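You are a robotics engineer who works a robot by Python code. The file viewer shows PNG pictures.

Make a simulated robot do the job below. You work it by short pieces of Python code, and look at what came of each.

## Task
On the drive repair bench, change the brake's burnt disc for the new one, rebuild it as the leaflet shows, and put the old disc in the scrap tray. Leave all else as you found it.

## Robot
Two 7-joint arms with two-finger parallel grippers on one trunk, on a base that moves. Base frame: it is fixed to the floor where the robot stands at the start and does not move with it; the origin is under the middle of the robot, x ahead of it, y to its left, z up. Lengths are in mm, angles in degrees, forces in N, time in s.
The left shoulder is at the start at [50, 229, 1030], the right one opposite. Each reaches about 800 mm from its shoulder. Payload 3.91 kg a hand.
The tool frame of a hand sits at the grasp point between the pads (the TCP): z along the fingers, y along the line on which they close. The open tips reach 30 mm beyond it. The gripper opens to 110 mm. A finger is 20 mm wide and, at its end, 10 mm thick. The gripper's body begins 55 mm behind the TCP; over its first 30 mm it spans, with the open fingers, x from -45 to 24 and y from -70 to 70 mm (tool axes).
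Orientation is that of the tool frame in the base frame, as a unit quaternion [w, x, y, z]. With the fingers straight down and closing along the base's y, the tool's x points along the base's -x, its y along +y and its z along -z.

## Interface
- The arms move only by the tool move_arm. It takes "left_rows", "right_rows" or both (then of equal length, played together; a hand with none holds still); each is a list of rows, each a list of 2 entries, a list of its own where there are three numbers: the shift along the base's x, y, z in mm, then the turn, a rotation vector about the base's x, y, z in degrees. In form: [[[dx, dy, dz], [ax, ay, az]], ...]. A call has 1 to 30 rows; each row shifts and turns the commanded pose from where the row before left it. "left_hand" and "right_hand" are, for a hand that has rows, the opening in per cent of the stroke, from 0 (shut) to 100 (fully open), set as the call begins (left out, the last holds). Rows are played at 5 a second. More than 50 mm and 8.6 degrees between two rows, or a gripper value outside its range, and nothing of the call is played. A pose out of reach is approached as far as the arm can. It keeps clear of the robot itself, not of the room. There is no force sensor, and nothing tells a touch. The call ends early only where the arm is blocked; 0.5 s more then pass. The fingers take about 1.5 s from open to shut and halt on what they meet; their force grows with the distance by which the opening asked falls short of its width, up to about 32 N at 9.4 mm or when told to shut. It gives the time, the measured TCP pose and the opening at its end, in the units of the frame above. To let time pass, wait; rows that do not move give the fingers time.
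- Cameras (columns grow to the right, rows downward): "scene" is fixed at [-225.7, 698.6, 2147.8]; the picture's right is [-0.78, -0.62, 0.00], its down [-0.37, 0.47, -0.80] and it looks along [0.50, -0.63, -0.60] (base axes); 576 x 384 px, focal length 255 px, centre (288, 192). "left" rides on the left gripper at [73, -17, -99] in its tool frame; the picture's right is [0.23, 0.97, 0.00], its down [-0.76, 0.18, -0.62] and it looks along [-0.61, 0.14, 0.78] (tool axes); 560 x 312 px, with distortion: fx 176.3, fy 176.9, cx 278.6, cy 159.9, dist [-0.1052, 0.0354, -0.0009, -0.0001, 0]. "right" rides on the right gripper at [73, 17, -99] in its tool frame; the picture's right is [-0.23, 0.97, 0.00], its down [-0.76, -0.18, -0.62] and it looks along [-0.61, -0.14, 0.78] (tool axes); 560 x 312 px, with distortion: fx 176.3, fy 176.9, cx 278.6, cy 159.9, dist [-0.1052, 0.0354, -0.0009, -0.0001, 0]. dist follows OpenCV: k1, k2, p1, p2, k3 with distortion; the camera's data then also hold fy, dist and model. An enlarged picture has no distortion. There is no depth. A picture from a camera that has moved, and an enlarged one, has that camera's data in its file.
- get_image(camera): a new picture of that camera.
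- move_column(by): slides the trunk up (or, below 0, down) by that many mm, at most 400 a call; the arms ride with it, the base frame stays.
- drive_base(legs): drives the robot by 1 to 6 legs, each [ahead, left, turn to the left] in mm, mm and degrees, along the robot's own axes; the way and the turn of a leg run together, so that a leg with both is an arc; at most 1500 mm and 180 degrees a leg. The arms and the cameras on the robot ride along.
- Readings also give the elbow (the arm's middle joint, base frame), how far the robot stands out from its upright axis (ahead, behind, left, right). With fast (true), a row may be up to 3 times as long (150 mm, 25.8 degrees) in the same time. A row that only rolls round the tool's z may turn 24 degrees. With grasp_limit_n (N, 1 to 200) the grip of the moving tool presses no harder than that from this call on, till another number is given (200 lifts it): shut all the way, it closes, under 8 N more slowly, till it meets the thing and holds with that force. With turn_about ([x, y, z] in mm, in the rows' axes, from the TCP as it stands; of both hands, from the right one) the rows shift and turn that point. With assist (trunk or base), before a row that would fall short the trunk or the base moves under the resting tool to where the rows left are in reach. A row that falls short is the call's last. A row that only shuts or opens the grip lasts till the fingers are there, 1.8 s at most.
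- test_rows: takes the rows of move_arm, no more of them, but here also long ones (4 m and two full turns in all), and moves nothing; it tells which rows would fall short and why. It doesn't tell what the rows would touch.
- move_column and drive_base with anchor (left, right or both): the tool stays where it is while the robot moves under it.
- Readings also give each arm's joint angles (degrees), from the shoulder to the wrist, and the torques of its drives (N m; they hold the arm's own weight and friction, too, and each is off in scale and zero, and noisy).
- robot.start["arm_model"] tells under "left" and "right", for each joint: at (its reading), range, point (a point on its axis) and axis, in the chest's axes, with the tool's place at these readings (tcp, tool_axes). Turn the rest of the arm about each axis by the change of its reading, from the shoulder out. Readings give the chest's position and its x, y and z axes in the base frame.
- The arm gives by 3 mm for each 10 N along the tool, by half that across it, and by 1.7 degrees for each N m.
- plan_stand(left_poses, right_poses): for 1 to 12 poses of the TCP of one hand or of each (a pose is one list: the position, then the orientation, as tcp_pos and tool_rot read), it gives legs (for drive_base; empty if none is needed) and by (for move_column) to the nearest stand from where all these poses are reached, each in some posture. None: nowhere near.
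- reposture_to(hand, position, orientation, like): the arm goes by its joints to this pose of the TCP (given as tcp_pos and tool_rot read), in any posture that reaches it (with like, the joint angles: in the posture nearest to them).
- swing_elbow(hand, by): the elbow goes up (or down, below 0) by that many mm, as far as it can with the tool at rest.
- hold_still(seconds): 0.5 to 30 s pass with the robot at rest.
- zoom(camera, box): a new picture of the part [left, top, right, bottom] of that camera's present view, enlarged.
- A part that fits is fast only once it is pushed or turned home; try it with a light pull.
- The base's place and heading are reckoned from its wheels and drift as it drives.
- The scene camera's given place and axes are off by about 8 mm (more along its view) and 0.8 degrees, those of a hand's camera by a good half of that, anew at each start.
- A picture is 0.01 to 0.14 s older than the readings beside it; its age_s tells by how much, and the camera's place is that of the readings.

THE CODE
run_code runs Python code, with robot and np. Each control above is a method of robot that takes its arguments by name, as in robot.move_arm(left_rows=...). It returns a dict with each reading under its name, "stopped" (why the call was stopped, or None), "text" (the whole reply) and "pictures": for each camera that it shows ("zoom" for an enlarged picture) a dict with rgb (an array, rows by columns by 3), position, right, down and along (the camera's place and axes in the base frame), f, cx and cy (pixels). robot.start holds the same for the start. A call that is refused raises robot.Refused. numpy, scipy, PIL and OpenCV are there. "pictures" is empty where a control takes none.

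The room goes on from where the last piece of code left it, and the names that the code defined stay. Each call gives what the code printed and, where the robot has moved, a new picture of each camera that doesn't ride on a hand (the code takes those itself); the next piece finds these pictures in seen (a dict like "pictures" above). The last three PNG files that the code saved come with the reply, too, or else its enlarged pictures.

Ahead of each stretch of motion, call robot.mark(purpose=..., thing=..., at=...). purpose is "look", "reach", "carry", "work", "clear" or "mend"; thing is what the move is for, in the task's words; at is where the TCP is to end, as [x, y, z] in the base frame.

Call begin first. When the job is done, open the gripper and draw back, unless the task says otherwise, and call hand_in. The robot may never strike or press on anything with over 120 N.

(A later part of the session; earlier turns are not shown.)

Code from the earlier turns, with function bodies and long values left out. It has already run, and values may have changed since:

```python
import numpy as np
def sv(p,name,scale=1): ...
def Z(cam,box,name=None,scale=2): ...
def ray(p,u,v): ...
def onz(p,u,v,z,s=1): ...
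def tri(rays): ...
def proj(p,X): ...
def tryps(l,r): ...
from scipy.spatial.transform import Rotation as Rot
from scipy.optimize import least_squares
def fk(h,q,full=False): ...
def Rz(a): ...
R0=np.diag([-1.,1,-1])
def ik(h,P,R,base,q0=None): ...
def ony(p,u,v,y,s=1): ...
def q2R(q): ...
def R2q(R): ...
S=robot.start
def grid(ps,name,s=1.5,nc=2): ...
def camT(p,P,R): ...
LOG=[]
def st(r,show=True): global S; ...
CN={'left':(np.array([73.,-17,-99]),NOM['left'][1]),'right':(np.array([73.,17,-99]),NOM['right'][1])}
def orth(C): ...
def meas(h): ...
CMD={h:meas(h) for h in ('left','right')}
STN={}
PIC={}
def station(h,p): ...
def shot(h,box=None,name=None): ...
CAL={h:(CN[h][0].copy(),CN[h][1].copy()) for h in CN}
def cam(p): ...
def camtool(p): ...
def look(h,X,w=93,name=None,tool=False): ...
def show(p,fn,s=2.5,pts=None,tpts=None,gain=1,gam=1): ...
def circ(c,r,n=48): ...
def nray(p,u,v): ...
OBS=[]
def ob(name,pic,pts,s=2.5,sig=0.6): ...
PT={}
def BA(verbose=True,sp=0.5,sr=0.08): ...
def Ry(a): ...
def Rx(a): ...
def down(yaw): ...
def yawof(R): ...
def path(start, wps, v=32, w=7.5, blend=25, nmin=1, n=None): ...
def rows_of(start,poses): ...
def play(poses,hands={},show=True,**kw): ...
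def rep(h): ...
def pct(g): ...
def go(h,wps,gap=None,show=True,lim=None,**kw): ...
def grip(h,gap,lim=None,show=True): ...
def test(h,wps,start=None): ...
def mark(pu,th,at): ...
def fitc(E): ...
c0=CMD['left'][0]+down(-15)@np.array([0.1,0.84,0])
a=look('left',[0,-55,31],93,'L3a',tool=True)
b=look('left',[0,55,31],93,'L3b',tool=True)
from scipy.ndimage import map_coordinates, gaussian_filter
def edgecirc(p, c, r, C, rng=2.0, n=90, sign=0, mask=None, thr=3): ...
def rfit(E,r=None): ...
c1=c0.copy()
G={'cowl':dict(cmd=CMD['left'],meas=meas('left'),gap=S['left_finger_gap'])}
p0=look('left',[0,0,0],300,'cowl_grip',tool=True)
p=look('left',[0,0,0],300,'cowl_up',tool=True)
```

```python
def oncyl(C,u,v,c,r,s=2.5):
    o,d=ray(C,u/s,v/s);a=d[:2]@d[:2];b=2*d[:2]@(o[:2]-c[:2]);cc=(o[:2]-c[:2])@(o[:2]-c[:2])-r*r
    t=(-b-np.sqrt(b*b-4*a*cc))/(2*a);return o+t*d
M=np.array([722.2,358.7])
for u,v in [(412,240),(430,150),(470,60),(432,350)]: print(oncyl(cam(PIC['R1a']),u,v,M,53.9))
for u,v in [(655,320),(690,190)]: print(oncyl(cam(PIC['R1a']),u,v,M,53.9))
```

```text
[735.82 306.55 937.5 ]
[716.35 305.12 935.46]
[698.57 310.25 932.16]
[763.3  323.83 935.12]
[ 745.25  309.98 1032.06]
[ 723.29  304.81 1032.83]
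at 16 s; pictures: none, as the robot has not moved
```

```python
cw=np.array([835.,575,886])
mark('carry','fan cowl',cw)
go('left',[(c1+[0,0,112],None,20),(c1+[15,35,122],None),([cw[0]-10,cw[1]-40,1110],None),([cw[0],cw[1],1020],None),([cw[0],cw[1],905],None),(cw,None,7)],v=36,blend=15)
G['cowl_rest']=dict(cmd=CMD['left'],meas=meas('left'))
p=look('left',[0,0,0],300,'cowl_down',tool=True);grid([PIC['cowl_up'],p],'a.png',1.4)
show(look('right',[722,359,1000],150,'R3'),'b.png')
```

```text
t20.6 left P[835.7 574.6 888.3] err[ 0.7 -0.4  2.3] rerr[0.14 0.21 0.18] yaw-14.8 gap107.3 q[77.1, 48.9, -91.9, 80.9, 83.2, -77.4, 8.0] tq[13.91, -1.61, 4.42, 0.12, -0.08, 0.04, -0.07] cz1194.5
at 21 s; pictures: scene, a.png, b.png
```

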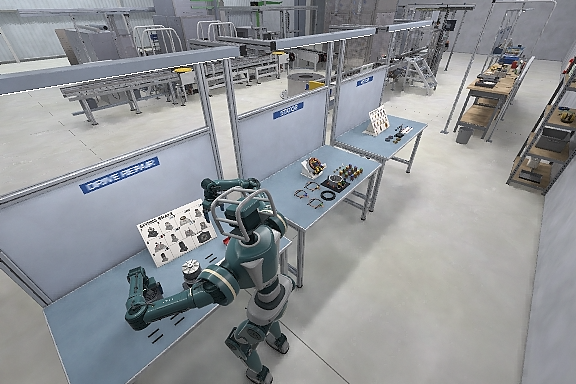

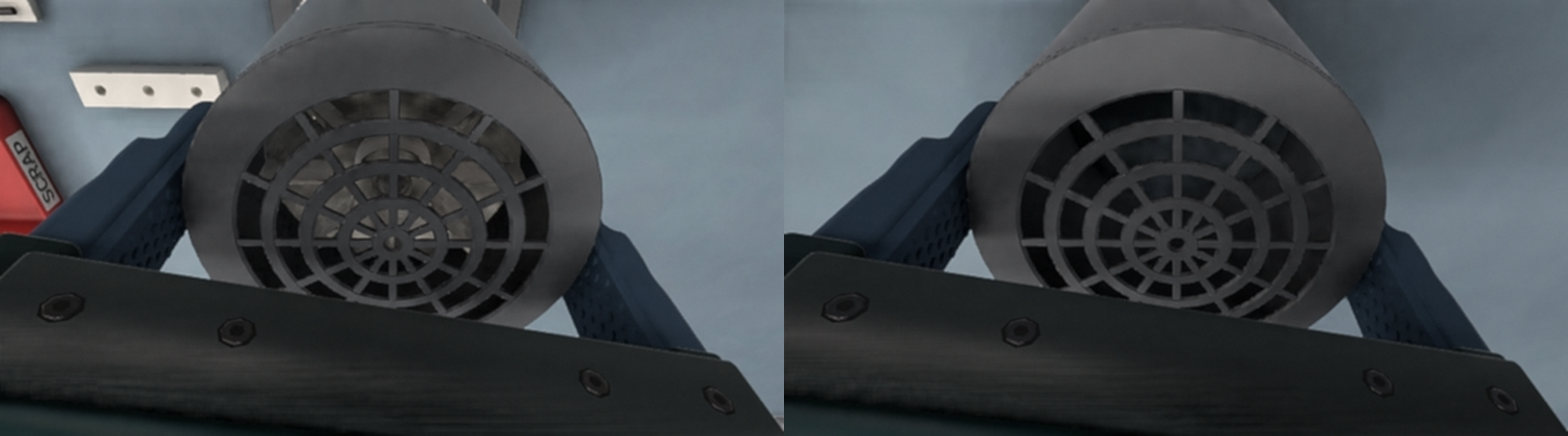

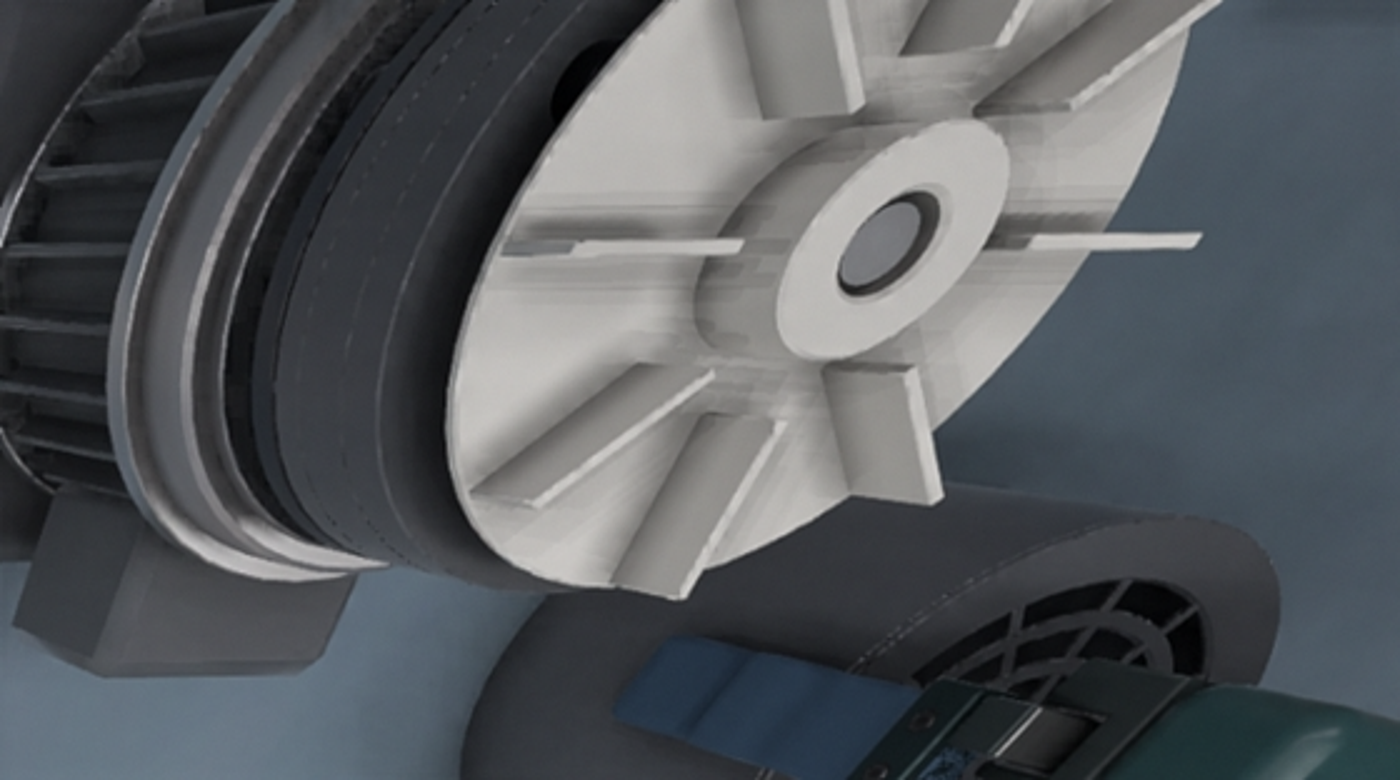

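```python
mark('clear','fan cowl',cw+[0,0,60])
grip('left',110,show=False)
YB=-2.6
f0=np.array([722.2,359.8,1075])
mark('reach','fan',f0)
go('left',[(cw+[0,0,55],None,18),(cw+[-15,-30,150],None),(f0+[15,60,8],down(YB-2)),(f0,down(YB))],v=36,blend=15)
p=look('left',[722,359,1005],200,'L4');show(p,'a.png')
p=shot('left',None,'L4f');show(p,'b.png',2)
```

```text
t24.3 left P[ 723.3  359.  1072.5] err[ 1.1 -0.8 -2.5] rerr[0.12 0.23 0.31] yaw-2.3 gap109.9 q[96.8, 38.7, -84.3, 118.4, 99.7, -96.4, 67.9] tq[11.18, -2.55, 4.32, -1.19, 0.03, 0.07, -0.09] cz1194.3
at 24 s; pictures: scene, a.png, b.png
```

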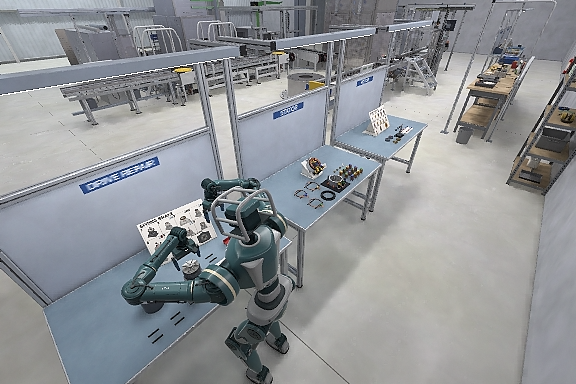

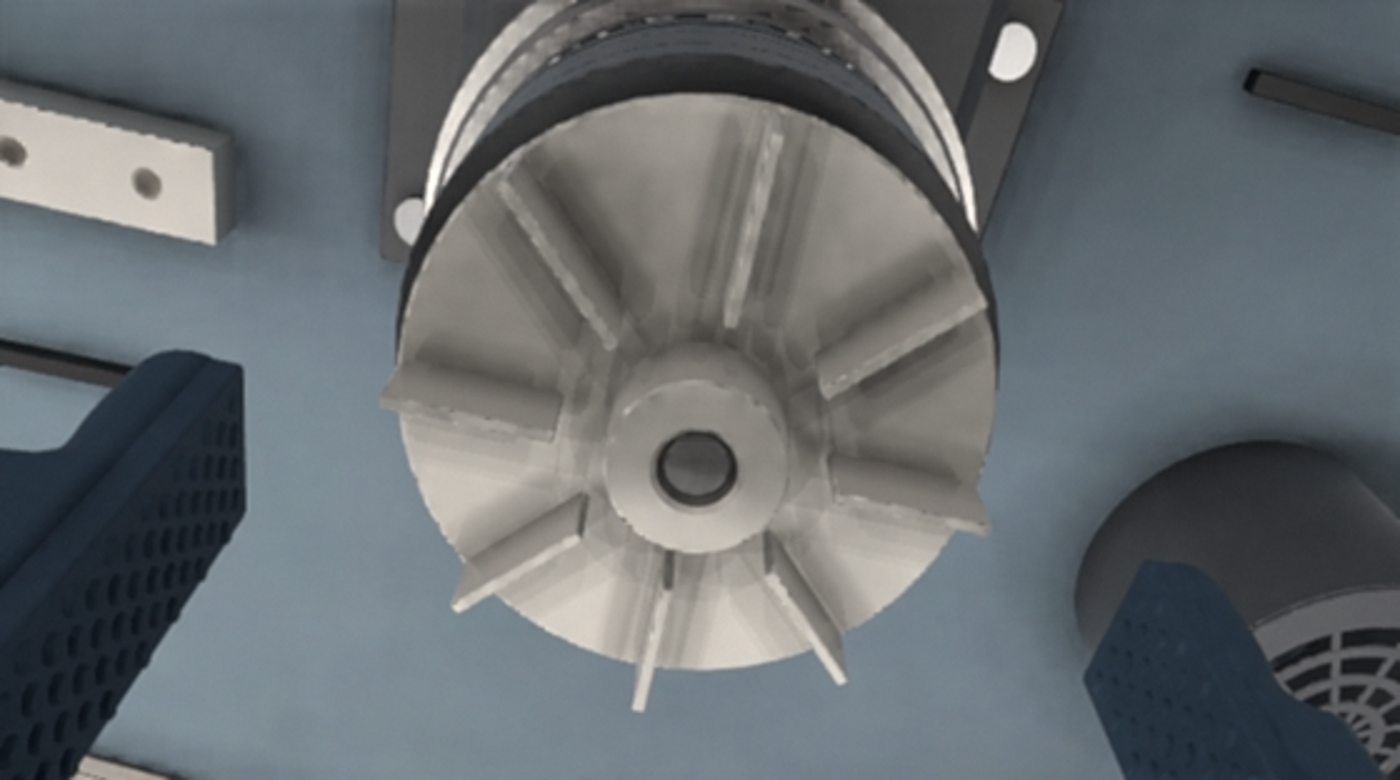

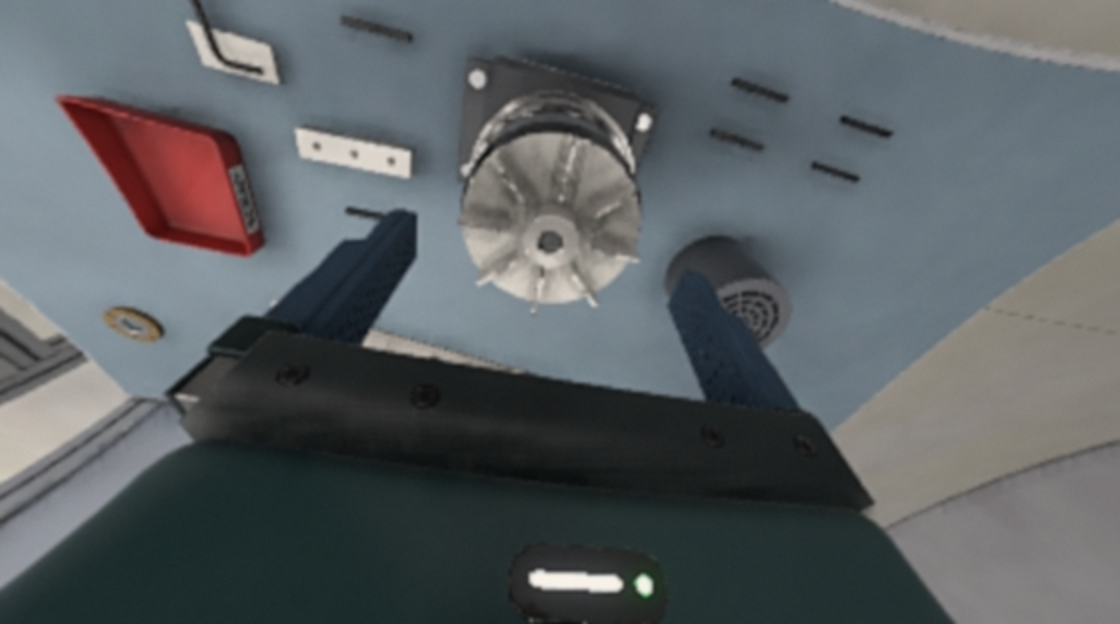

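```python
def station(h,p):
    key=(h,len(LOG))
    if key not in STN:
        P,R=meas(h);C=orth(np.c_[p['right'],p['down'],p['along']]);R2=C@CN[h][1].T
        Rm=orth(R+R2);P2=np.array(p['position'])-Rm@CN[h][0]
        prev=[k for k in STN if k[0]==h]
        if prev:
            o=STN[prev[0] if False else prev[-1]]
            if np.linalg.norm(o['P2']-P2)<0.25 and np.abs(o['R']-Rm).max()<0.0015 and np.allclose(o['cmd'][0],CMD[h][0],atol=1.2): return prev[-1]
        STN[key]={'P':(P+P2)/2,'R':Rm,'P1':P,'P2':P2,'cmd':CMD[h],'gap':S[h+'_finger_gap']}
    return key
for k,v in STN.items(): print(k,v['P1']-v['cmd'][0],v['P2']-v['cmd'][0],np.degrees(Rot.from_matrix(v['R']@v['cmd'][1].T).as_rotvec()))
for k in [k for k in STN if k[0]=='right' and k[1]>2]: del STN[k]
for n,p in PIC.items():
    if p['h']=='right': p['key']=('right',2)
show(shot('left',[85,0,225,95],'L4h'),'a.png')
show(shot('left',[225,22,335,84],'L4b'),'b.png')
show(shot('left',[355,30,455,95],'L4r'),'c.png')
```

```text
('left', 2) [0. 0. 0.] [-0.83  0.56 -0.21] [0.01 0.01 0.  ]
('right', 2) [0. 0. 0.] [-0.7   0.44 -1.06] [-0.01 -0.03  0.11]
('left', 3) [ 0.1 -1.4 -0.4] [-0.45 -1.27 -0.3 ] [-0.02 -0.31  0.19]
('right', 3) [ 0.45 -0.22  0.63] [-0.35  0.22 -0.53] [-0.01 -0.03  0.05]
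('left', 4) [ 0.38 -0.44  0.7 ] [-0.14 -0.56 -0.35] [-0.09 -0.26  0.39]
('left', 6) [ 0.58 -1.64  0.1 ] [-0.19 -0.9  -0.41] [-0.08 -0.29  0.33]
('left', 7) [ 1.08 -1.04 -0.1 ] [-0.11  0.25 -0.03] [-0.08 -0.28  0.3 ]
('right', 7) [ 0.45 -0.22  0.53] [-0.26  0.32 -0.64] [-0.01 -0.02  0.04]
('left', 8) [ 0.7 -0.4  2.3] [-1.05 -0.48  0.19] [0.2  0.16 0.19]
('right', 8) [ 0.45 -0.22  0.53] [-0.26  0.32 -0.54] [-0.01 -0.03  0.04]
('left', 10) [ 1.1 -0.8 -2.5] [ 0.84  0.55 -2.74] [0.13 0.29 0.2 ]
at 24 s; pictures: a.png, b.png, c.png
```

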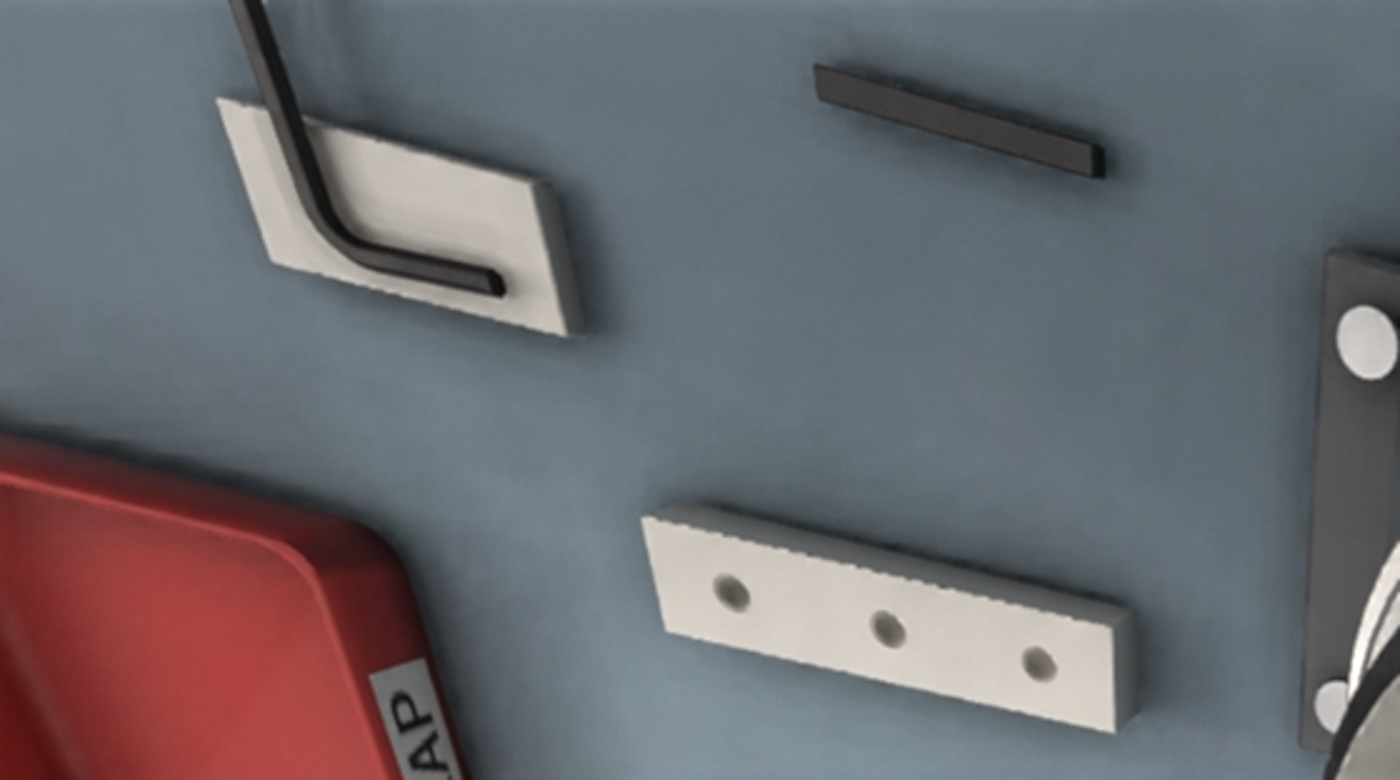

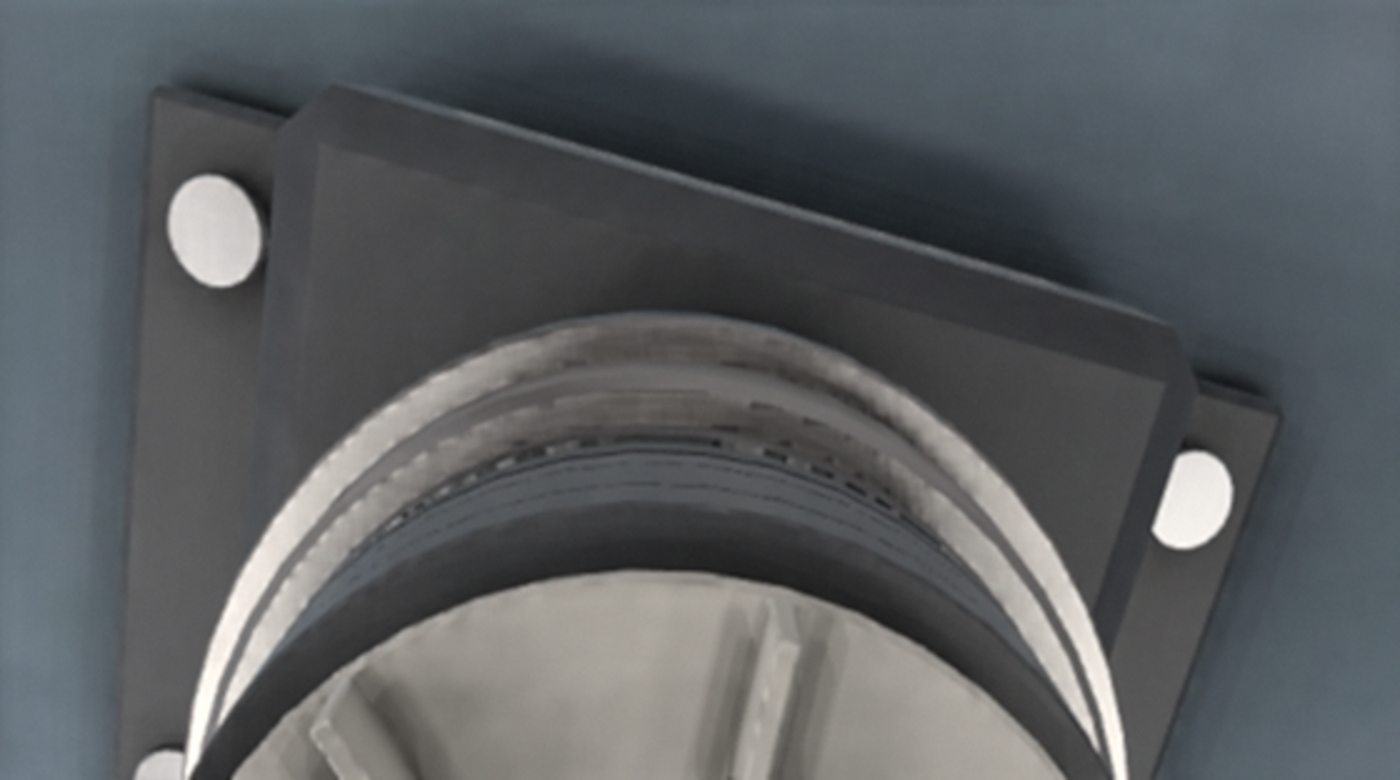

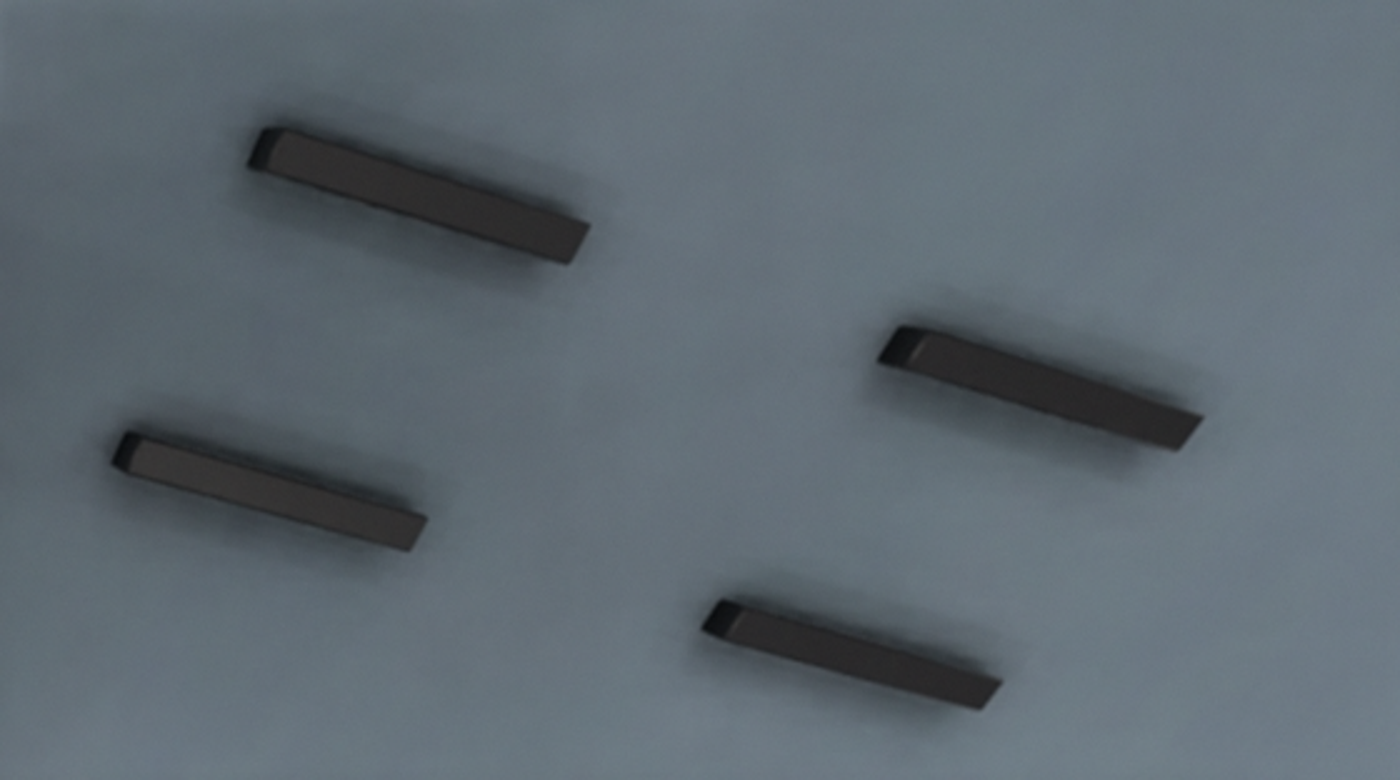

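```python
ob(['hb1','hb2','hb3','hb4','h3','h2','h1','kb1','kb2','kb3','kb4'],'L4h',[(640,517),(666,631),(1116,734),(1115,625),(731,593),(888,629),(1039,664),(215,98),(270,262),(567,337),(532,182)])
ob(['bolt1','bolt4'],'L4b',[(215,230),(1188,500)])
ob(['r3a1','r3a2','r3b1','r3b2','r4a1','r4a2','r4b1','r4b2'],'L4r',[(591,225),(570,265),(429,518),(410,552),(1205,417),(1179,451),(1003,682),(980,711)],sig=.8)
ob(['fanhub','bl0','bl45','bl-45','bl90'],'L4',[(696,467),(639,710),(842,683),(456,609),(989,529)],sig=1)
ob(['fanhub','bl0','bl45','bl-45','bl90'],'R3',[(892,241),(683,598),(938,502),(532,505),(1199,240)],sig=1.5)
BA()
p=PIC['L4'];c=PT['fanhub']
for z in (1003,1005,1007,1009):
    E=edgecirc(p,[c[0],c[1],z],45,cam(p),4);print(z,rfit(E))
```

```text
cal [[-1.84  2.85 -1.25  0.26  0.22  0.19]
 [ 4.14  1.55  4.47 -0.13 -0.42  0.12]] 
sd [0.89 0.62 1.31 0.19 0.24 0.11 0.93 0.63 1.26 0.19 0.24 0.12 0.11 0.53 0.4 ] finger [ 9.66  1.08 29.96]
('left', 2) [-0.01 -0.27 -0.16 -0.03 -0.04 -0.02]
('left', 3) [0.13 0.37 0.38 0.04 0.   0.01]
('left', 10) [-0.72 -0.15 -0.35  0.    0.05 -0.03]
('right', 2) [ 0.53  0.07  0.13  0.01 -0.03 -0.01]
gc [ 722.06  358.93 1033.35] res [0.9 0.2 0.2]
r1b+ [871.71 199.12 810.03] res [0. 0.]
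r1b- [869.67 144.42 809.86] res [0.3 0.3]
r1a- [825.9  146.38 809.34] res [0.2 0.2]
bolt4 [686.26 435.59 813.58] res [0.2 1.  1. ]
hb1 [743.73 118.01 823.48] res [1.1 0.5 1.2]
hb2 [769.27 116.73 823.62] res [0.2 0.1 0.3]
hb3 [774.1  224.03 823.33] res [0.2 0.6 0.9]
hb4 [748.44 225.2  822.69] res [0. 1. 2.]
h3 [757.22 134.84 823.53] res [0.4 0.6 0.6]
h2 [758.83 170.64 823.23] res [0.5 0.5 0.3]
h1 [760.45 206.34 822.73] res [0.2 0.1 0.4]
bolt1 [679.39 283.41 814.77] res [0.3 1.3 0.4]
kb1 [681.8   46.54 812.41] res [0.6 0.5 0.3]
kb2 [709.39  45.08 812.48] res [0.5 0.3 0.2]
kb3 [712.   104.33 811.96] res [0.7 0.4 0.4]
kb4 [684.63 105.31 811.13] res [0.9 0.1 1.2]
r3a1 [637.38 564.83 805.81] res [0.2 0.1 0.1]
r3a2 [642.95 563.42 808.02] res [0.5 1.  0.2]
r3b1 [681.31 562.8  806.14] res [0.1 0.2 0.1]
r3b2 [686.96 562.45 806.24] res [0.  0.4 0.3]
r4a1 [642.88 684.92 805.21] res [0.4 0.1 0.5]
r4a2 [648.05 683.58 806.56] res [0.2 0.6 0.2]
r4b1 [686.92 683.23 804.96] res [0.3 0.3 0.2]
r4b2 [692.22 682.46 805.48] res [0.2 0.3 0. ]
fanhub [ 721.78  358.53 1024.1 ] res [0. 0.]
bl0 [ 765.35  356.86 1023.72] res [0.1 0.1]
bl45 [ 754.2   387.7  1023.67] res [0. 0.]
bl-45 [ 751.52  326.84 1023.33] res [0.5 0.8]
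bl90 [ 724.01  401.84 1023.26] res [0.2 0.3]
fres [ 0.06 -0.53  0.06  1.55 -0.48  0.31  0.36 -0.62 -0.23  0.44  0.07 -0.68 -0.09 -0.17  0.21 -0.05]
1003 (array([725.05, 358.94]), np.float64(45.79864123039193), np.float64(0.11011261133648276), 75)
1005 (array([724.29, 358.84]), np.float64(45.34851272280826), np.float64(0.13196944293576252), 89)
1007 (array([723.43, 358.71]), np.float64(44.802905273916934), np.float64(0.14238873437893318), 88)
1009 (array([722.57, 358.56]), np.float64(44.2534376482587), np.float64(0.13456382514175402), 90)
at 24 s; pictures: none, as the robot has not moved
```

```python
def true(h):
    k=[k for k in STN if k[0]==h][-1];s=STN[k];return s.get('Pb',s['P']),s.get('Rb',s['R'])
f1=CMD['left'][0]+np.array([722.0,358.6,1034])-true('left')[0];print(f1)
mark('reach','fan',f1)
go('left',[(f1,None)],v=14,gap=100)
p0=look('left',[0,0,15],220,'fan_pre',tool=True)
print(onz(camtool(p0),280,156,10))
grip('left',0)
G['fan']=dict(cmd=CMD['left'],meas=meas('left'),gap=S['left_finger_gap'])
p1=look('left',[0,0,15],220,'fan_grip',tool=True)
mark('work','fan',f1+[0,0,10])
go('left',[(f1+[0,0,10],None)],v=3)
p=look('left',[0,0,15],220,'fan_up',tool=True);grid([p0,p1,p,look('right',[722,359,1000],150)],'a.png',1.4)
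```

```text
[ 721.75  358.88 1036.97]
t25.4 left P[ 722.8  358.6 1037.6] err[ 1.05 -0.28  0.63] rerr[0.12 0.23 0.31] yaw-2.3 gap100.0 q[92.9, 38.7, -86.9, 119.3, 94.7, -93.4, 68.3] tq[11.45, -2.54, 4.01, -0.32, -0.08, 0.02, -0.08] cz1194.3
[ 4.04 -0.95 10.  ]
t26.4 left P[ 723.   358.9 1035. ] err[ 1.25  0.02 -1.97] rerr[0.   0.   0.08] yaw-2.5 gap86.8 q[92.8, 39.0, -86.8, 119.6, 94.4, -93.2, 68.3] tq[11.1, -3.77, 4.49, 0.05, 0.34, 0.8, -0.14] cz1194.3
t27.7 left P[ 723.6  358.1 1046.1] err[ 1.85 -0.78 -0.87] rerr[0.   0.   0.08] yaw-2.5 gap86.8 q[93.8, 39.0, -85.8, 119.4, 95.9, -94.2, 68.3] tq[11.97, -3.38, 4.3, -1.05, 0.08, -0.08, -0.05] cz1194.3
at 28 s; pictures: scene, a.png
```

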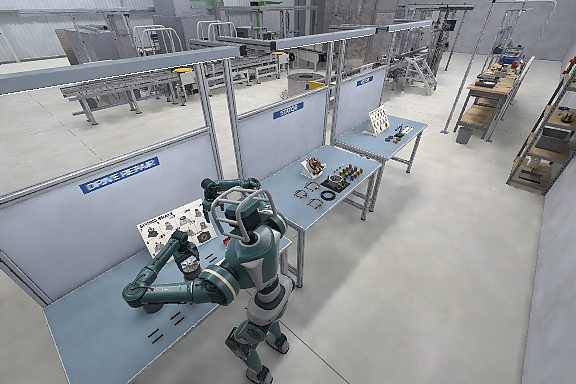

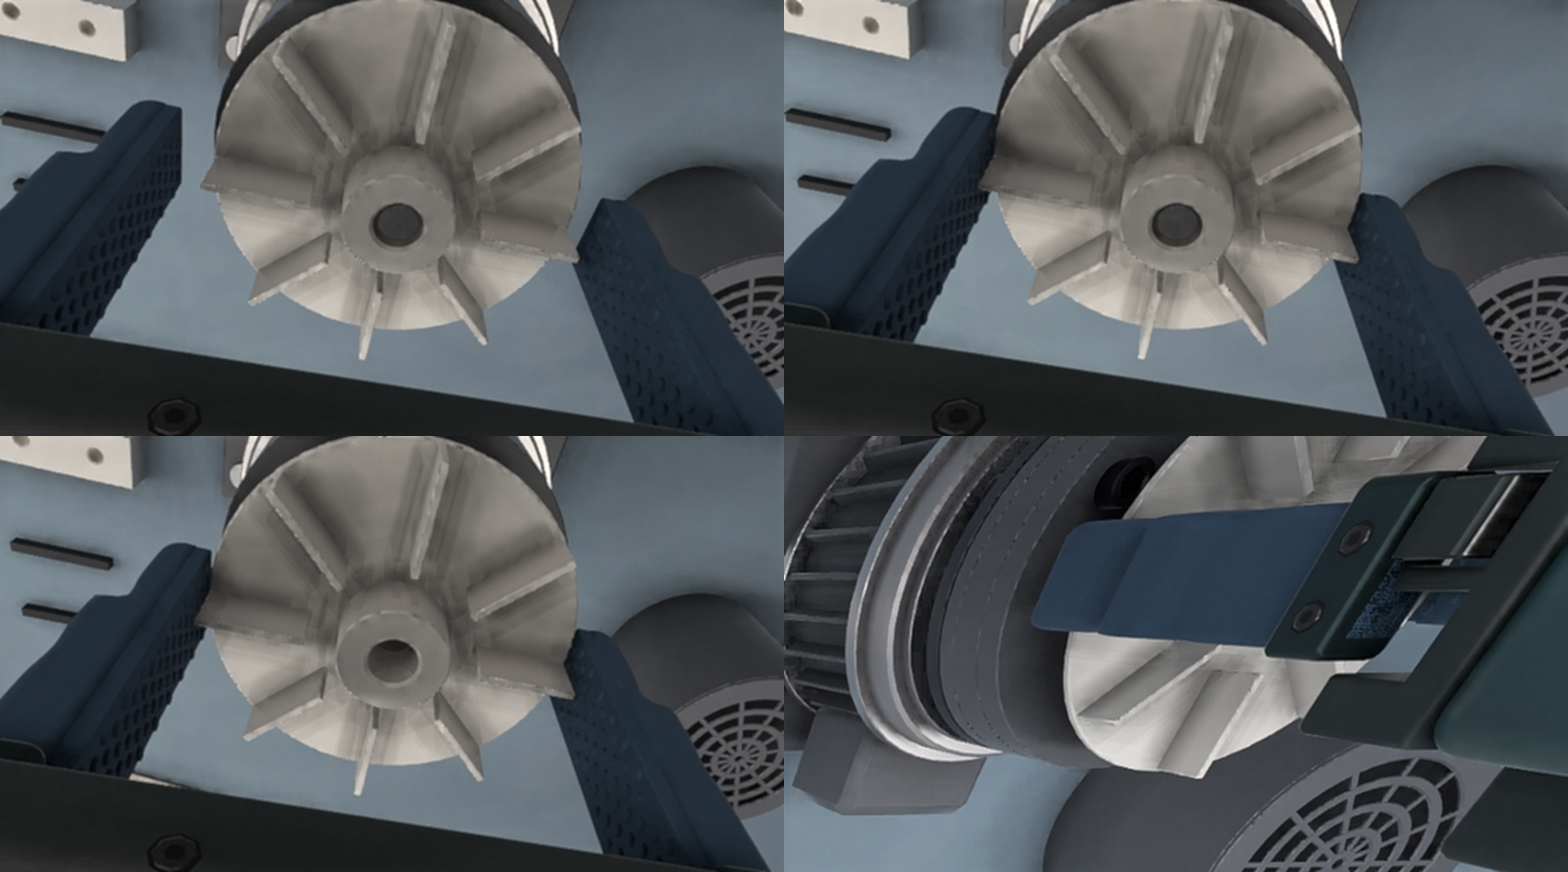

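```python
fr=np.array([660.9,536.3,836.5])
mark('carry','fan',fr)
go('left',[(f1+[0,0,30],None,10),(f1+[-8,30,38],None),([fr[0]+8,fr[1]-35,1040],None),([fr[0],fr[1],960],None),(fr+[0,0,14],None),(fr,None,5)],v=34,blend=12)
G['fan_rest']=dict(cmd=CMD['left'],meas=meas('left'))
p=look('left',[0,0,15],260,'fan_down',tool=True);show(p,'a.png')
show(look('right',[722,359,995],130,'R4'),'b.png',gam=0.7)
```

```text
t31.3 left P[661.3 535.8 836.3] err[ 0.4 -0.5 -0.2] rerr[-0.11  0.    0.08] yaw-2.5 gap86.8 q[68.7, 69.9, -100.0, 118.9, 68.0, -67.9, 41.5] tq[7.11, -0.71, 2.99, 0.78, -0.09, 0.18, -0.07] cz1195.1
at 31 s; pictures: scene, a.png, b.png
```

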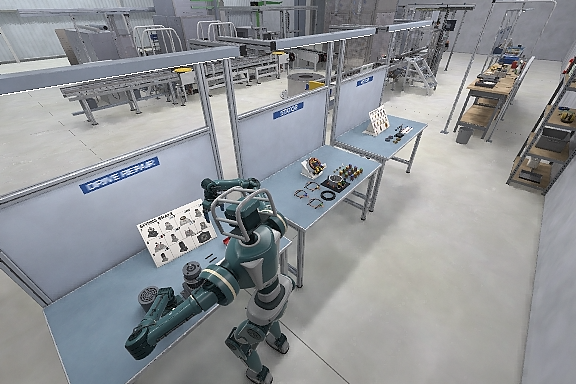

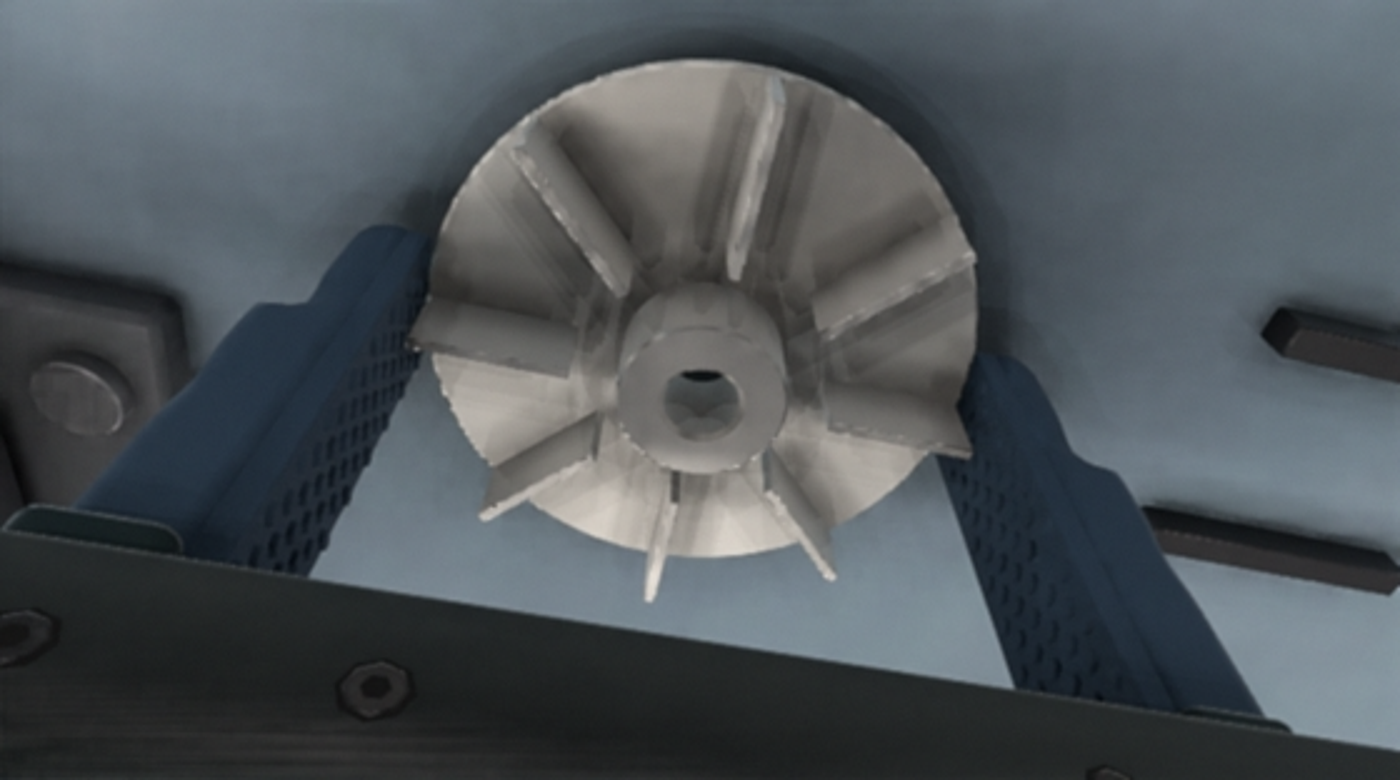

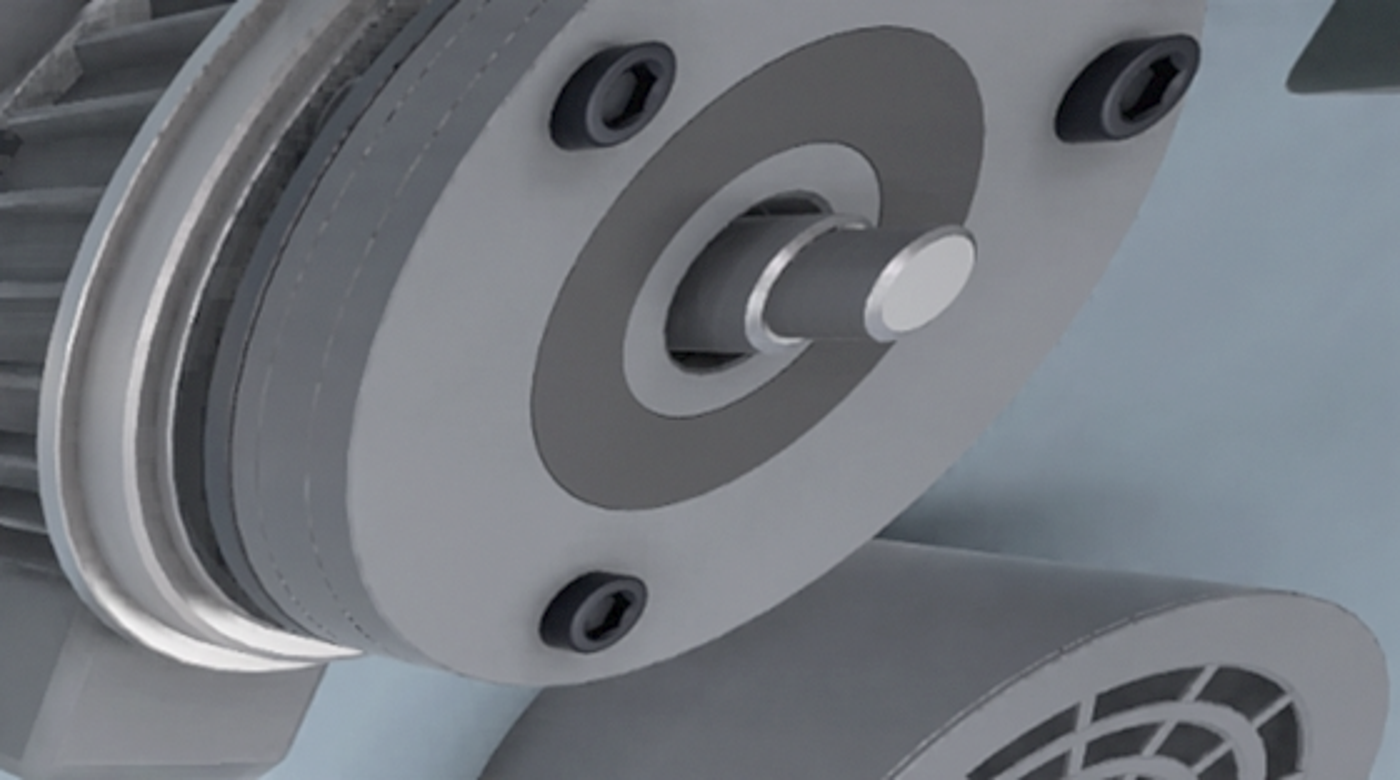

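```python
ob(['bolt4','r4b1','r4b2'],'fan_down',[(76,398),(1405,577),(1392,595)],sig=1);OBS.pop(-2)
ob(['r4a1'],shot('left',[440,110,560,180],'tmp'),[(0,0)]);OBS.pop()
show(PIC['tmp'],'a.png',pts=[PT[k] for k in ('r4a1','r4a2','r4b1','r4b2')])
show(look('left',PT['bolt4'],93,'tmp2'),'b.png',pts=[PT['bolt4']])
p=PIC['fan_down']
print(onz(camtool(p),702,404,11,2.5))
for z in (24,25,26,27):
    print(z,rfit(edgecirc(p,[0,0,z],44,camtool(p),3)))
```

```text
[ 1.25 -0.03 11.  ]
24 (array([ 1.94, -0.34]), np.float64(43.276170650819274), np.float64(0.14609625616022015), 90)
25 (array([ 1.41, -0.24]), np.float64(43.58924904319249), np.float64(0.1371202570708192), 89)
26 (array([ 0.86, -0.16]), np.float64(43.94078001282983), np.float64(0.14839915365435985), 88)
27 (array([ 0.29, -0.03]), np.float64(44.27310937819827), np.float64(0.15707857808206427), 89)
at 31 s; pictures: a.png, b.png
```

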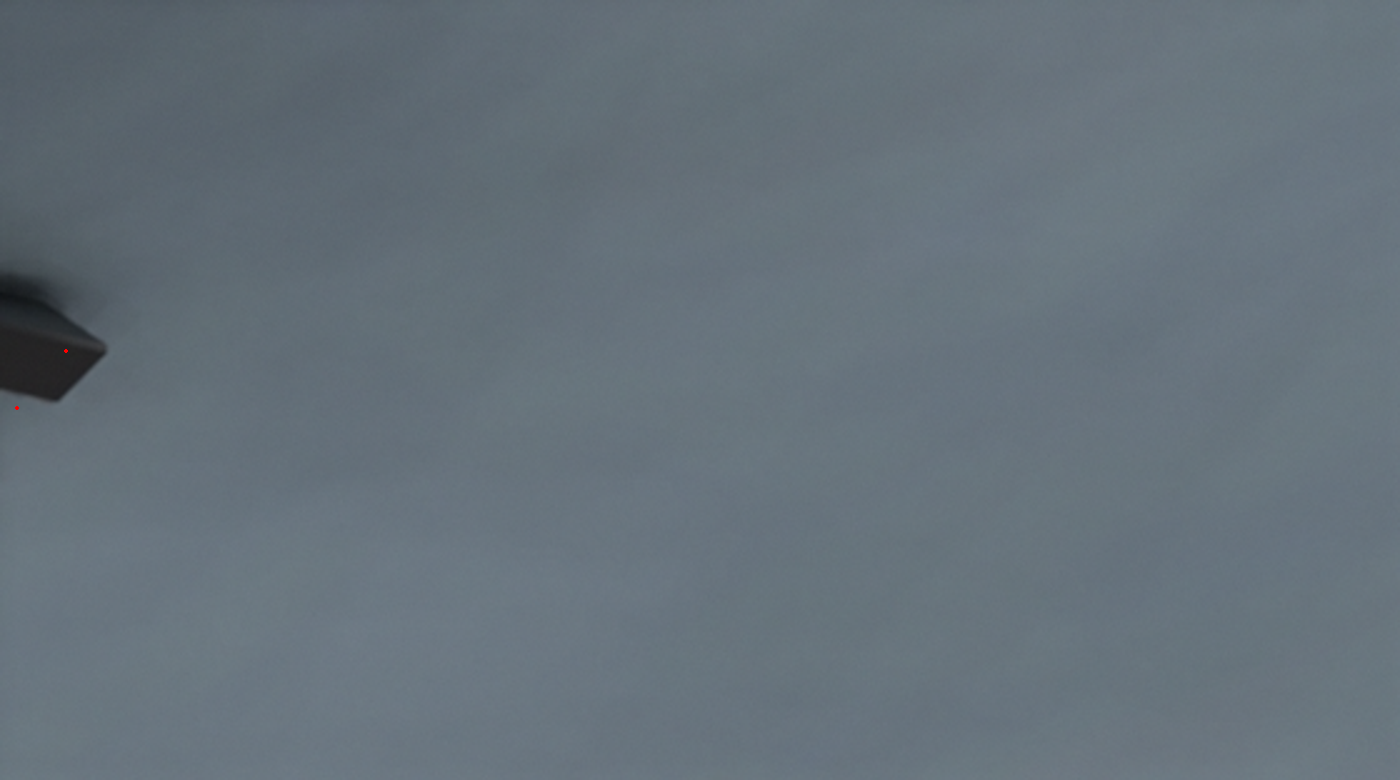

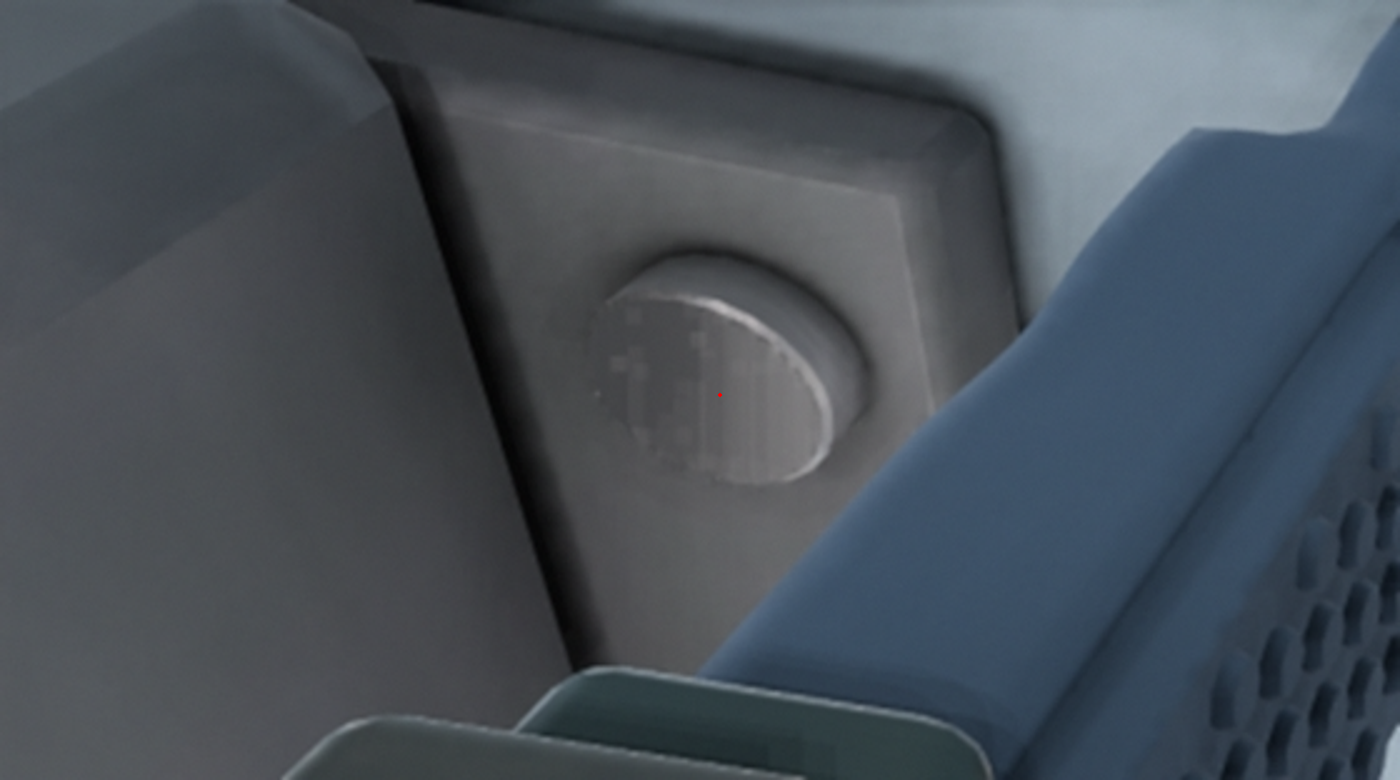

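```python
OBS[:]=[o for o in OBS if o[1]!=PIC['fan_down']['key']]
ob(['r4a1','r4a2'],'tmp',[(107,349),(57,402)],sig=1.2);ob('bolt4','tmp2',(711,389),sig=1.5);ob('r4b2','fan_down',(1392,595),sig=1)
BA(False)
print({k:PT[k] for k in ('r4a1','r4a2','r3a1','bolt4','gc','fanhub','kb1','h2')},CAL['left'][0],CAL['right'][0])
p=PIC['R4'];C=cam(p);M=PT['fanhub'][:2]
def onaxis(C,u,v,c,s=2.5):
    o,d=ray(C,u/s,v/s);t=((c[:2]-o[:2])@d[:2])/(d[:2]@d[:2]);return o+t*d
print('shaft top',onaxis(C,929,283,M))
for z in (994,996,998,1000):
    E=np.array([onz(C,u,v,z,2.5) for u,v in [(530,410),(985,120),(890,26),(628,510),(640,166),(793,437)]]);print(z,fitc(E))
    print([onz(C,u,v,z+6,2.5) for u,v in [(631,94),(1152,87),(610,614)]])
C=cam(PIC['L2k'])
for u,v in [(378,77),(545,400),(655,590),(843,667),(740,670)]: print(onz(C,u,v,814.7,2.5))
for u,v in [(378,183),(711,189)]: print('blk',onz(C,u,v,812,2.5))
C=cam(PIC['R1c'])
for u,v in [(555,0),(591,0),(585,270),(621,270),(818,322),(819,366),(670,333),(670,377)]: print(onz(C,u,v,814.7,2.5))
```

```text
{'r4a1': array([641.16, 684.74, 808.03]), 'r4a2': array([646.27, 683.97, 808.63]), 'r3a1': array([635.79, 565.21, 807.85]), 'bolt4': array([684.75, 436.28, 814.91]), 'gc': array([ 721.68,  359.02, 1033.46]), 'fanhub': array([ 721.38,  358.61, 1024.27]), 'kb1': array([680.88,  46.3 , 810.04]), 'h2': array([758.09, 171.01, 821.25])} [  70.44  -14.69 -100.52] [ 76.78  18.32 -94.72]
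shaft top [ 721.7   358.59 1022.74]
994 (array([721.72, 361.22]), np.float64(25.025329069061254))
[array([ 701.74,  330.01, 1000.  ]), array([ 704.65,  394.58, 1000.  ]), array([ 759.05,  359.76, 1000.  ])]
996 (array([721.63, 359.51]), np.float64(24.853526507074996))
[array([ 701.79,  328.47, 1002.  ]), array([ 704.68,  392.59, 1002.  ]), array([ 758.7 ,  358.02, 1002.  ])]
998 (array([721.54, 357.79]), np.float64(24.681723945106047))
[array([ 701.84,  326.94, 1004.  ]), array([ 704.71,  390.6 , 1004.  ]), array([ 758.35,  356.28, 1004.  ])]
1000 (array([721.45, 356.07]), np.float64(24.509921383145272))
[array([ 701.89,  325.4 , 1006.  ]), array([ 704.74,  388.61, 1006.  ]), array([ 757.99,  354.53, 1006.  ])]
[611.52  62.78 814.7 ]
[656.77  62.3  814.7 ]
[688.08  64.34 814.7 ]
[702.86  95.05 814.7 ]
[702.75  73.33 814.7 ]
blk [624.94  50.63 812.  ]
blk [627.56 109.8  812.  ]
[661.85  59.18 814.7 ]
[662.14  64.49 814.7 ]
[692.25  58.98 814.7 ]
[692.56  64.59 814.7 ]
[700.48  94.75 814.7 ]
[705.86  94.43 814.7 ]
[700.52  71.25 814.7 ]
[705.91  70.55 814.7 ]
at 31 s; pictures: none, as the robot has not moved
```

```python
def base(): 
    x,y,th=379.3,179.0,10.1;return (x,y,th,S['chest position'][2])
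def Kf(a,b):
    a=np.array(a,float);b=np.array(b,float);a/=np.linalg.norm(a);b-=a*(a@b);b/=np.linalg.norm(b);return np.c_[a,b,np.cross(a,b)]
TILT=20
Rk=R0@Ry(-TILT);kp=np.array([650,61.8,809.2])-30*Rk[:,2];print(kp,Rk[:,2])
def chain(h,wps,start=None,q=None,n=6):
    q=np.array(S[h+'_joint angles'] if q is None else q);P,R=start or CMD[h]
    for P1,R1 in wps:
        rv=Rot.from_matrix(R1@R.T).as_rotvec()
        for i in range(1,n+1): q,e=ik(h,P+(np.array(P1)-P)*i/n,Rot.from_rotvec(rv*i/n).as_matrix()@R,base(),q)
        pts=fk(h,q,True)[2];b=base()
        print(np.round(q),round(e,1),'elbow',Rz(b[2])@pts[3]+[b[0],b[1],b[3]]);P,R=np.array(P1,float),R1
for hd,roll in [(45,0),(45,25),(60,30)]:
    a=np.array([np.sin(np.radians(hd)),-np.cos(np.radians(hd)),0]);K=Rot.from_rotvec(-a*np.radians(roll)).as_matrix()@Kf(a,[0,0,-1])
    Rg=K@Ry(-TILT);print(hd,roll,Rg[:,2],K[:,1],np.degrees(Rot.from_matrix(Rg@Rk.T).magnitude()))
    bend=np.array([715,250,1075.]);Pg=bend+K[:,0]*54+K[:,2]*5-30*Rg[:,2]
    w=[(kp+[-20,0,60],Rk),(kp,Rk),(kp+[0,0,80],Rk),(Pg,Rg)]
    chain('right',w);test('right',w)
```

```text
[639.74  61.8  837.39] [ 0.34  0.   -0.94]
45 0 [0.42 0.91 0.  ] [ 0.  0. -1.] 148.60028519008097
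[ 112.   -3. -147.  144. -129.   58.  -15.] 41.3 elbow [ 751.68   41.54 1295.79]
[  91.   22. -147.  143. -152.   76.  -30.] 0.0 elbow [ 774.94  -88.28 1182.76]
[ 120.    2. -147.  144. -123.   51.  -25.] 41.3 elbow [ 740.62   11.45 1337.01]
[ 136.  -23. -144.  144. -164.  100.  -98.] 116.6 elbow [ 648.07  128.32 1386.85]
right hand would fall short: row 1, 2, 3, 4 (row 1: joint 4 at its end (1 is at the shoulder); short by 154.0 mm and 11.0 degrees; another posture of the arm reaches the last pose; with assist the robot looks for a place from which the rows are in reach)
45 25 [ 0.36  0.84 -0.4 ] [-0.3  -0.3  -0.91] 142.3411359024032
[ 112.   -3. -147.  144. -129.   58.  -15.] 41.3 elbow [ 751.68   41.54 1295.79]
[  91.   22. -147.  143. -152.   76.  -30.] 0.0 elbow [ 774.94  -88.28 1182.76]
[ 120.    2. -147.  144. -123.   51.  -25.] 41.3 elbow [ 740.62   11.45 1337.01]
[ 123.   53. -130.  144. -164.   25. -172.] 15.3 elbow [ 682.27 -240.53 1293.78]
right hand would fall short: row 1, 2, 3, 4 (row 1: joint 4 at its end (1 is at the shoulder); short by 154.0 mm and 11.0 degrees; the last pose is in reach with the trunk moved by 50.0 mm; with assist the robot looks for a place from which the rows are in reach)
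60 30 [ 0.11  0.88 -0.47] [-0.25 -0.43 -0.87] 154.09492071555528
[ 112.   -3. -147.  144. -129.   58.  -15.] 41.3 elbow [ 751.68   41.54 1295.79]
[  91.   22. -147.  143. -152.   76.  -30.] 0.0 elbow [ 774.94  -88.28 1182.76]
[ 120.    2. -147.  144. -123.   51.  -25.] 41.3 elbow [ 740.62   11.45 1337.01]
[ 132.   46. -139.  133. -164.   -1. -172.] 11.7 elbow [ 681.69 -215.16 1335.22]
right hand would fall short: row 1, 2, 3, 4 (row 1: joint 4 at its end (1 is at the shoulder); short by 154.0 mm and 11.0 degrees; another posture of the arm reaches the last pose; with assist the robot looks for a place from which the rows are in reach)
at 31 s; pictures: scene
```

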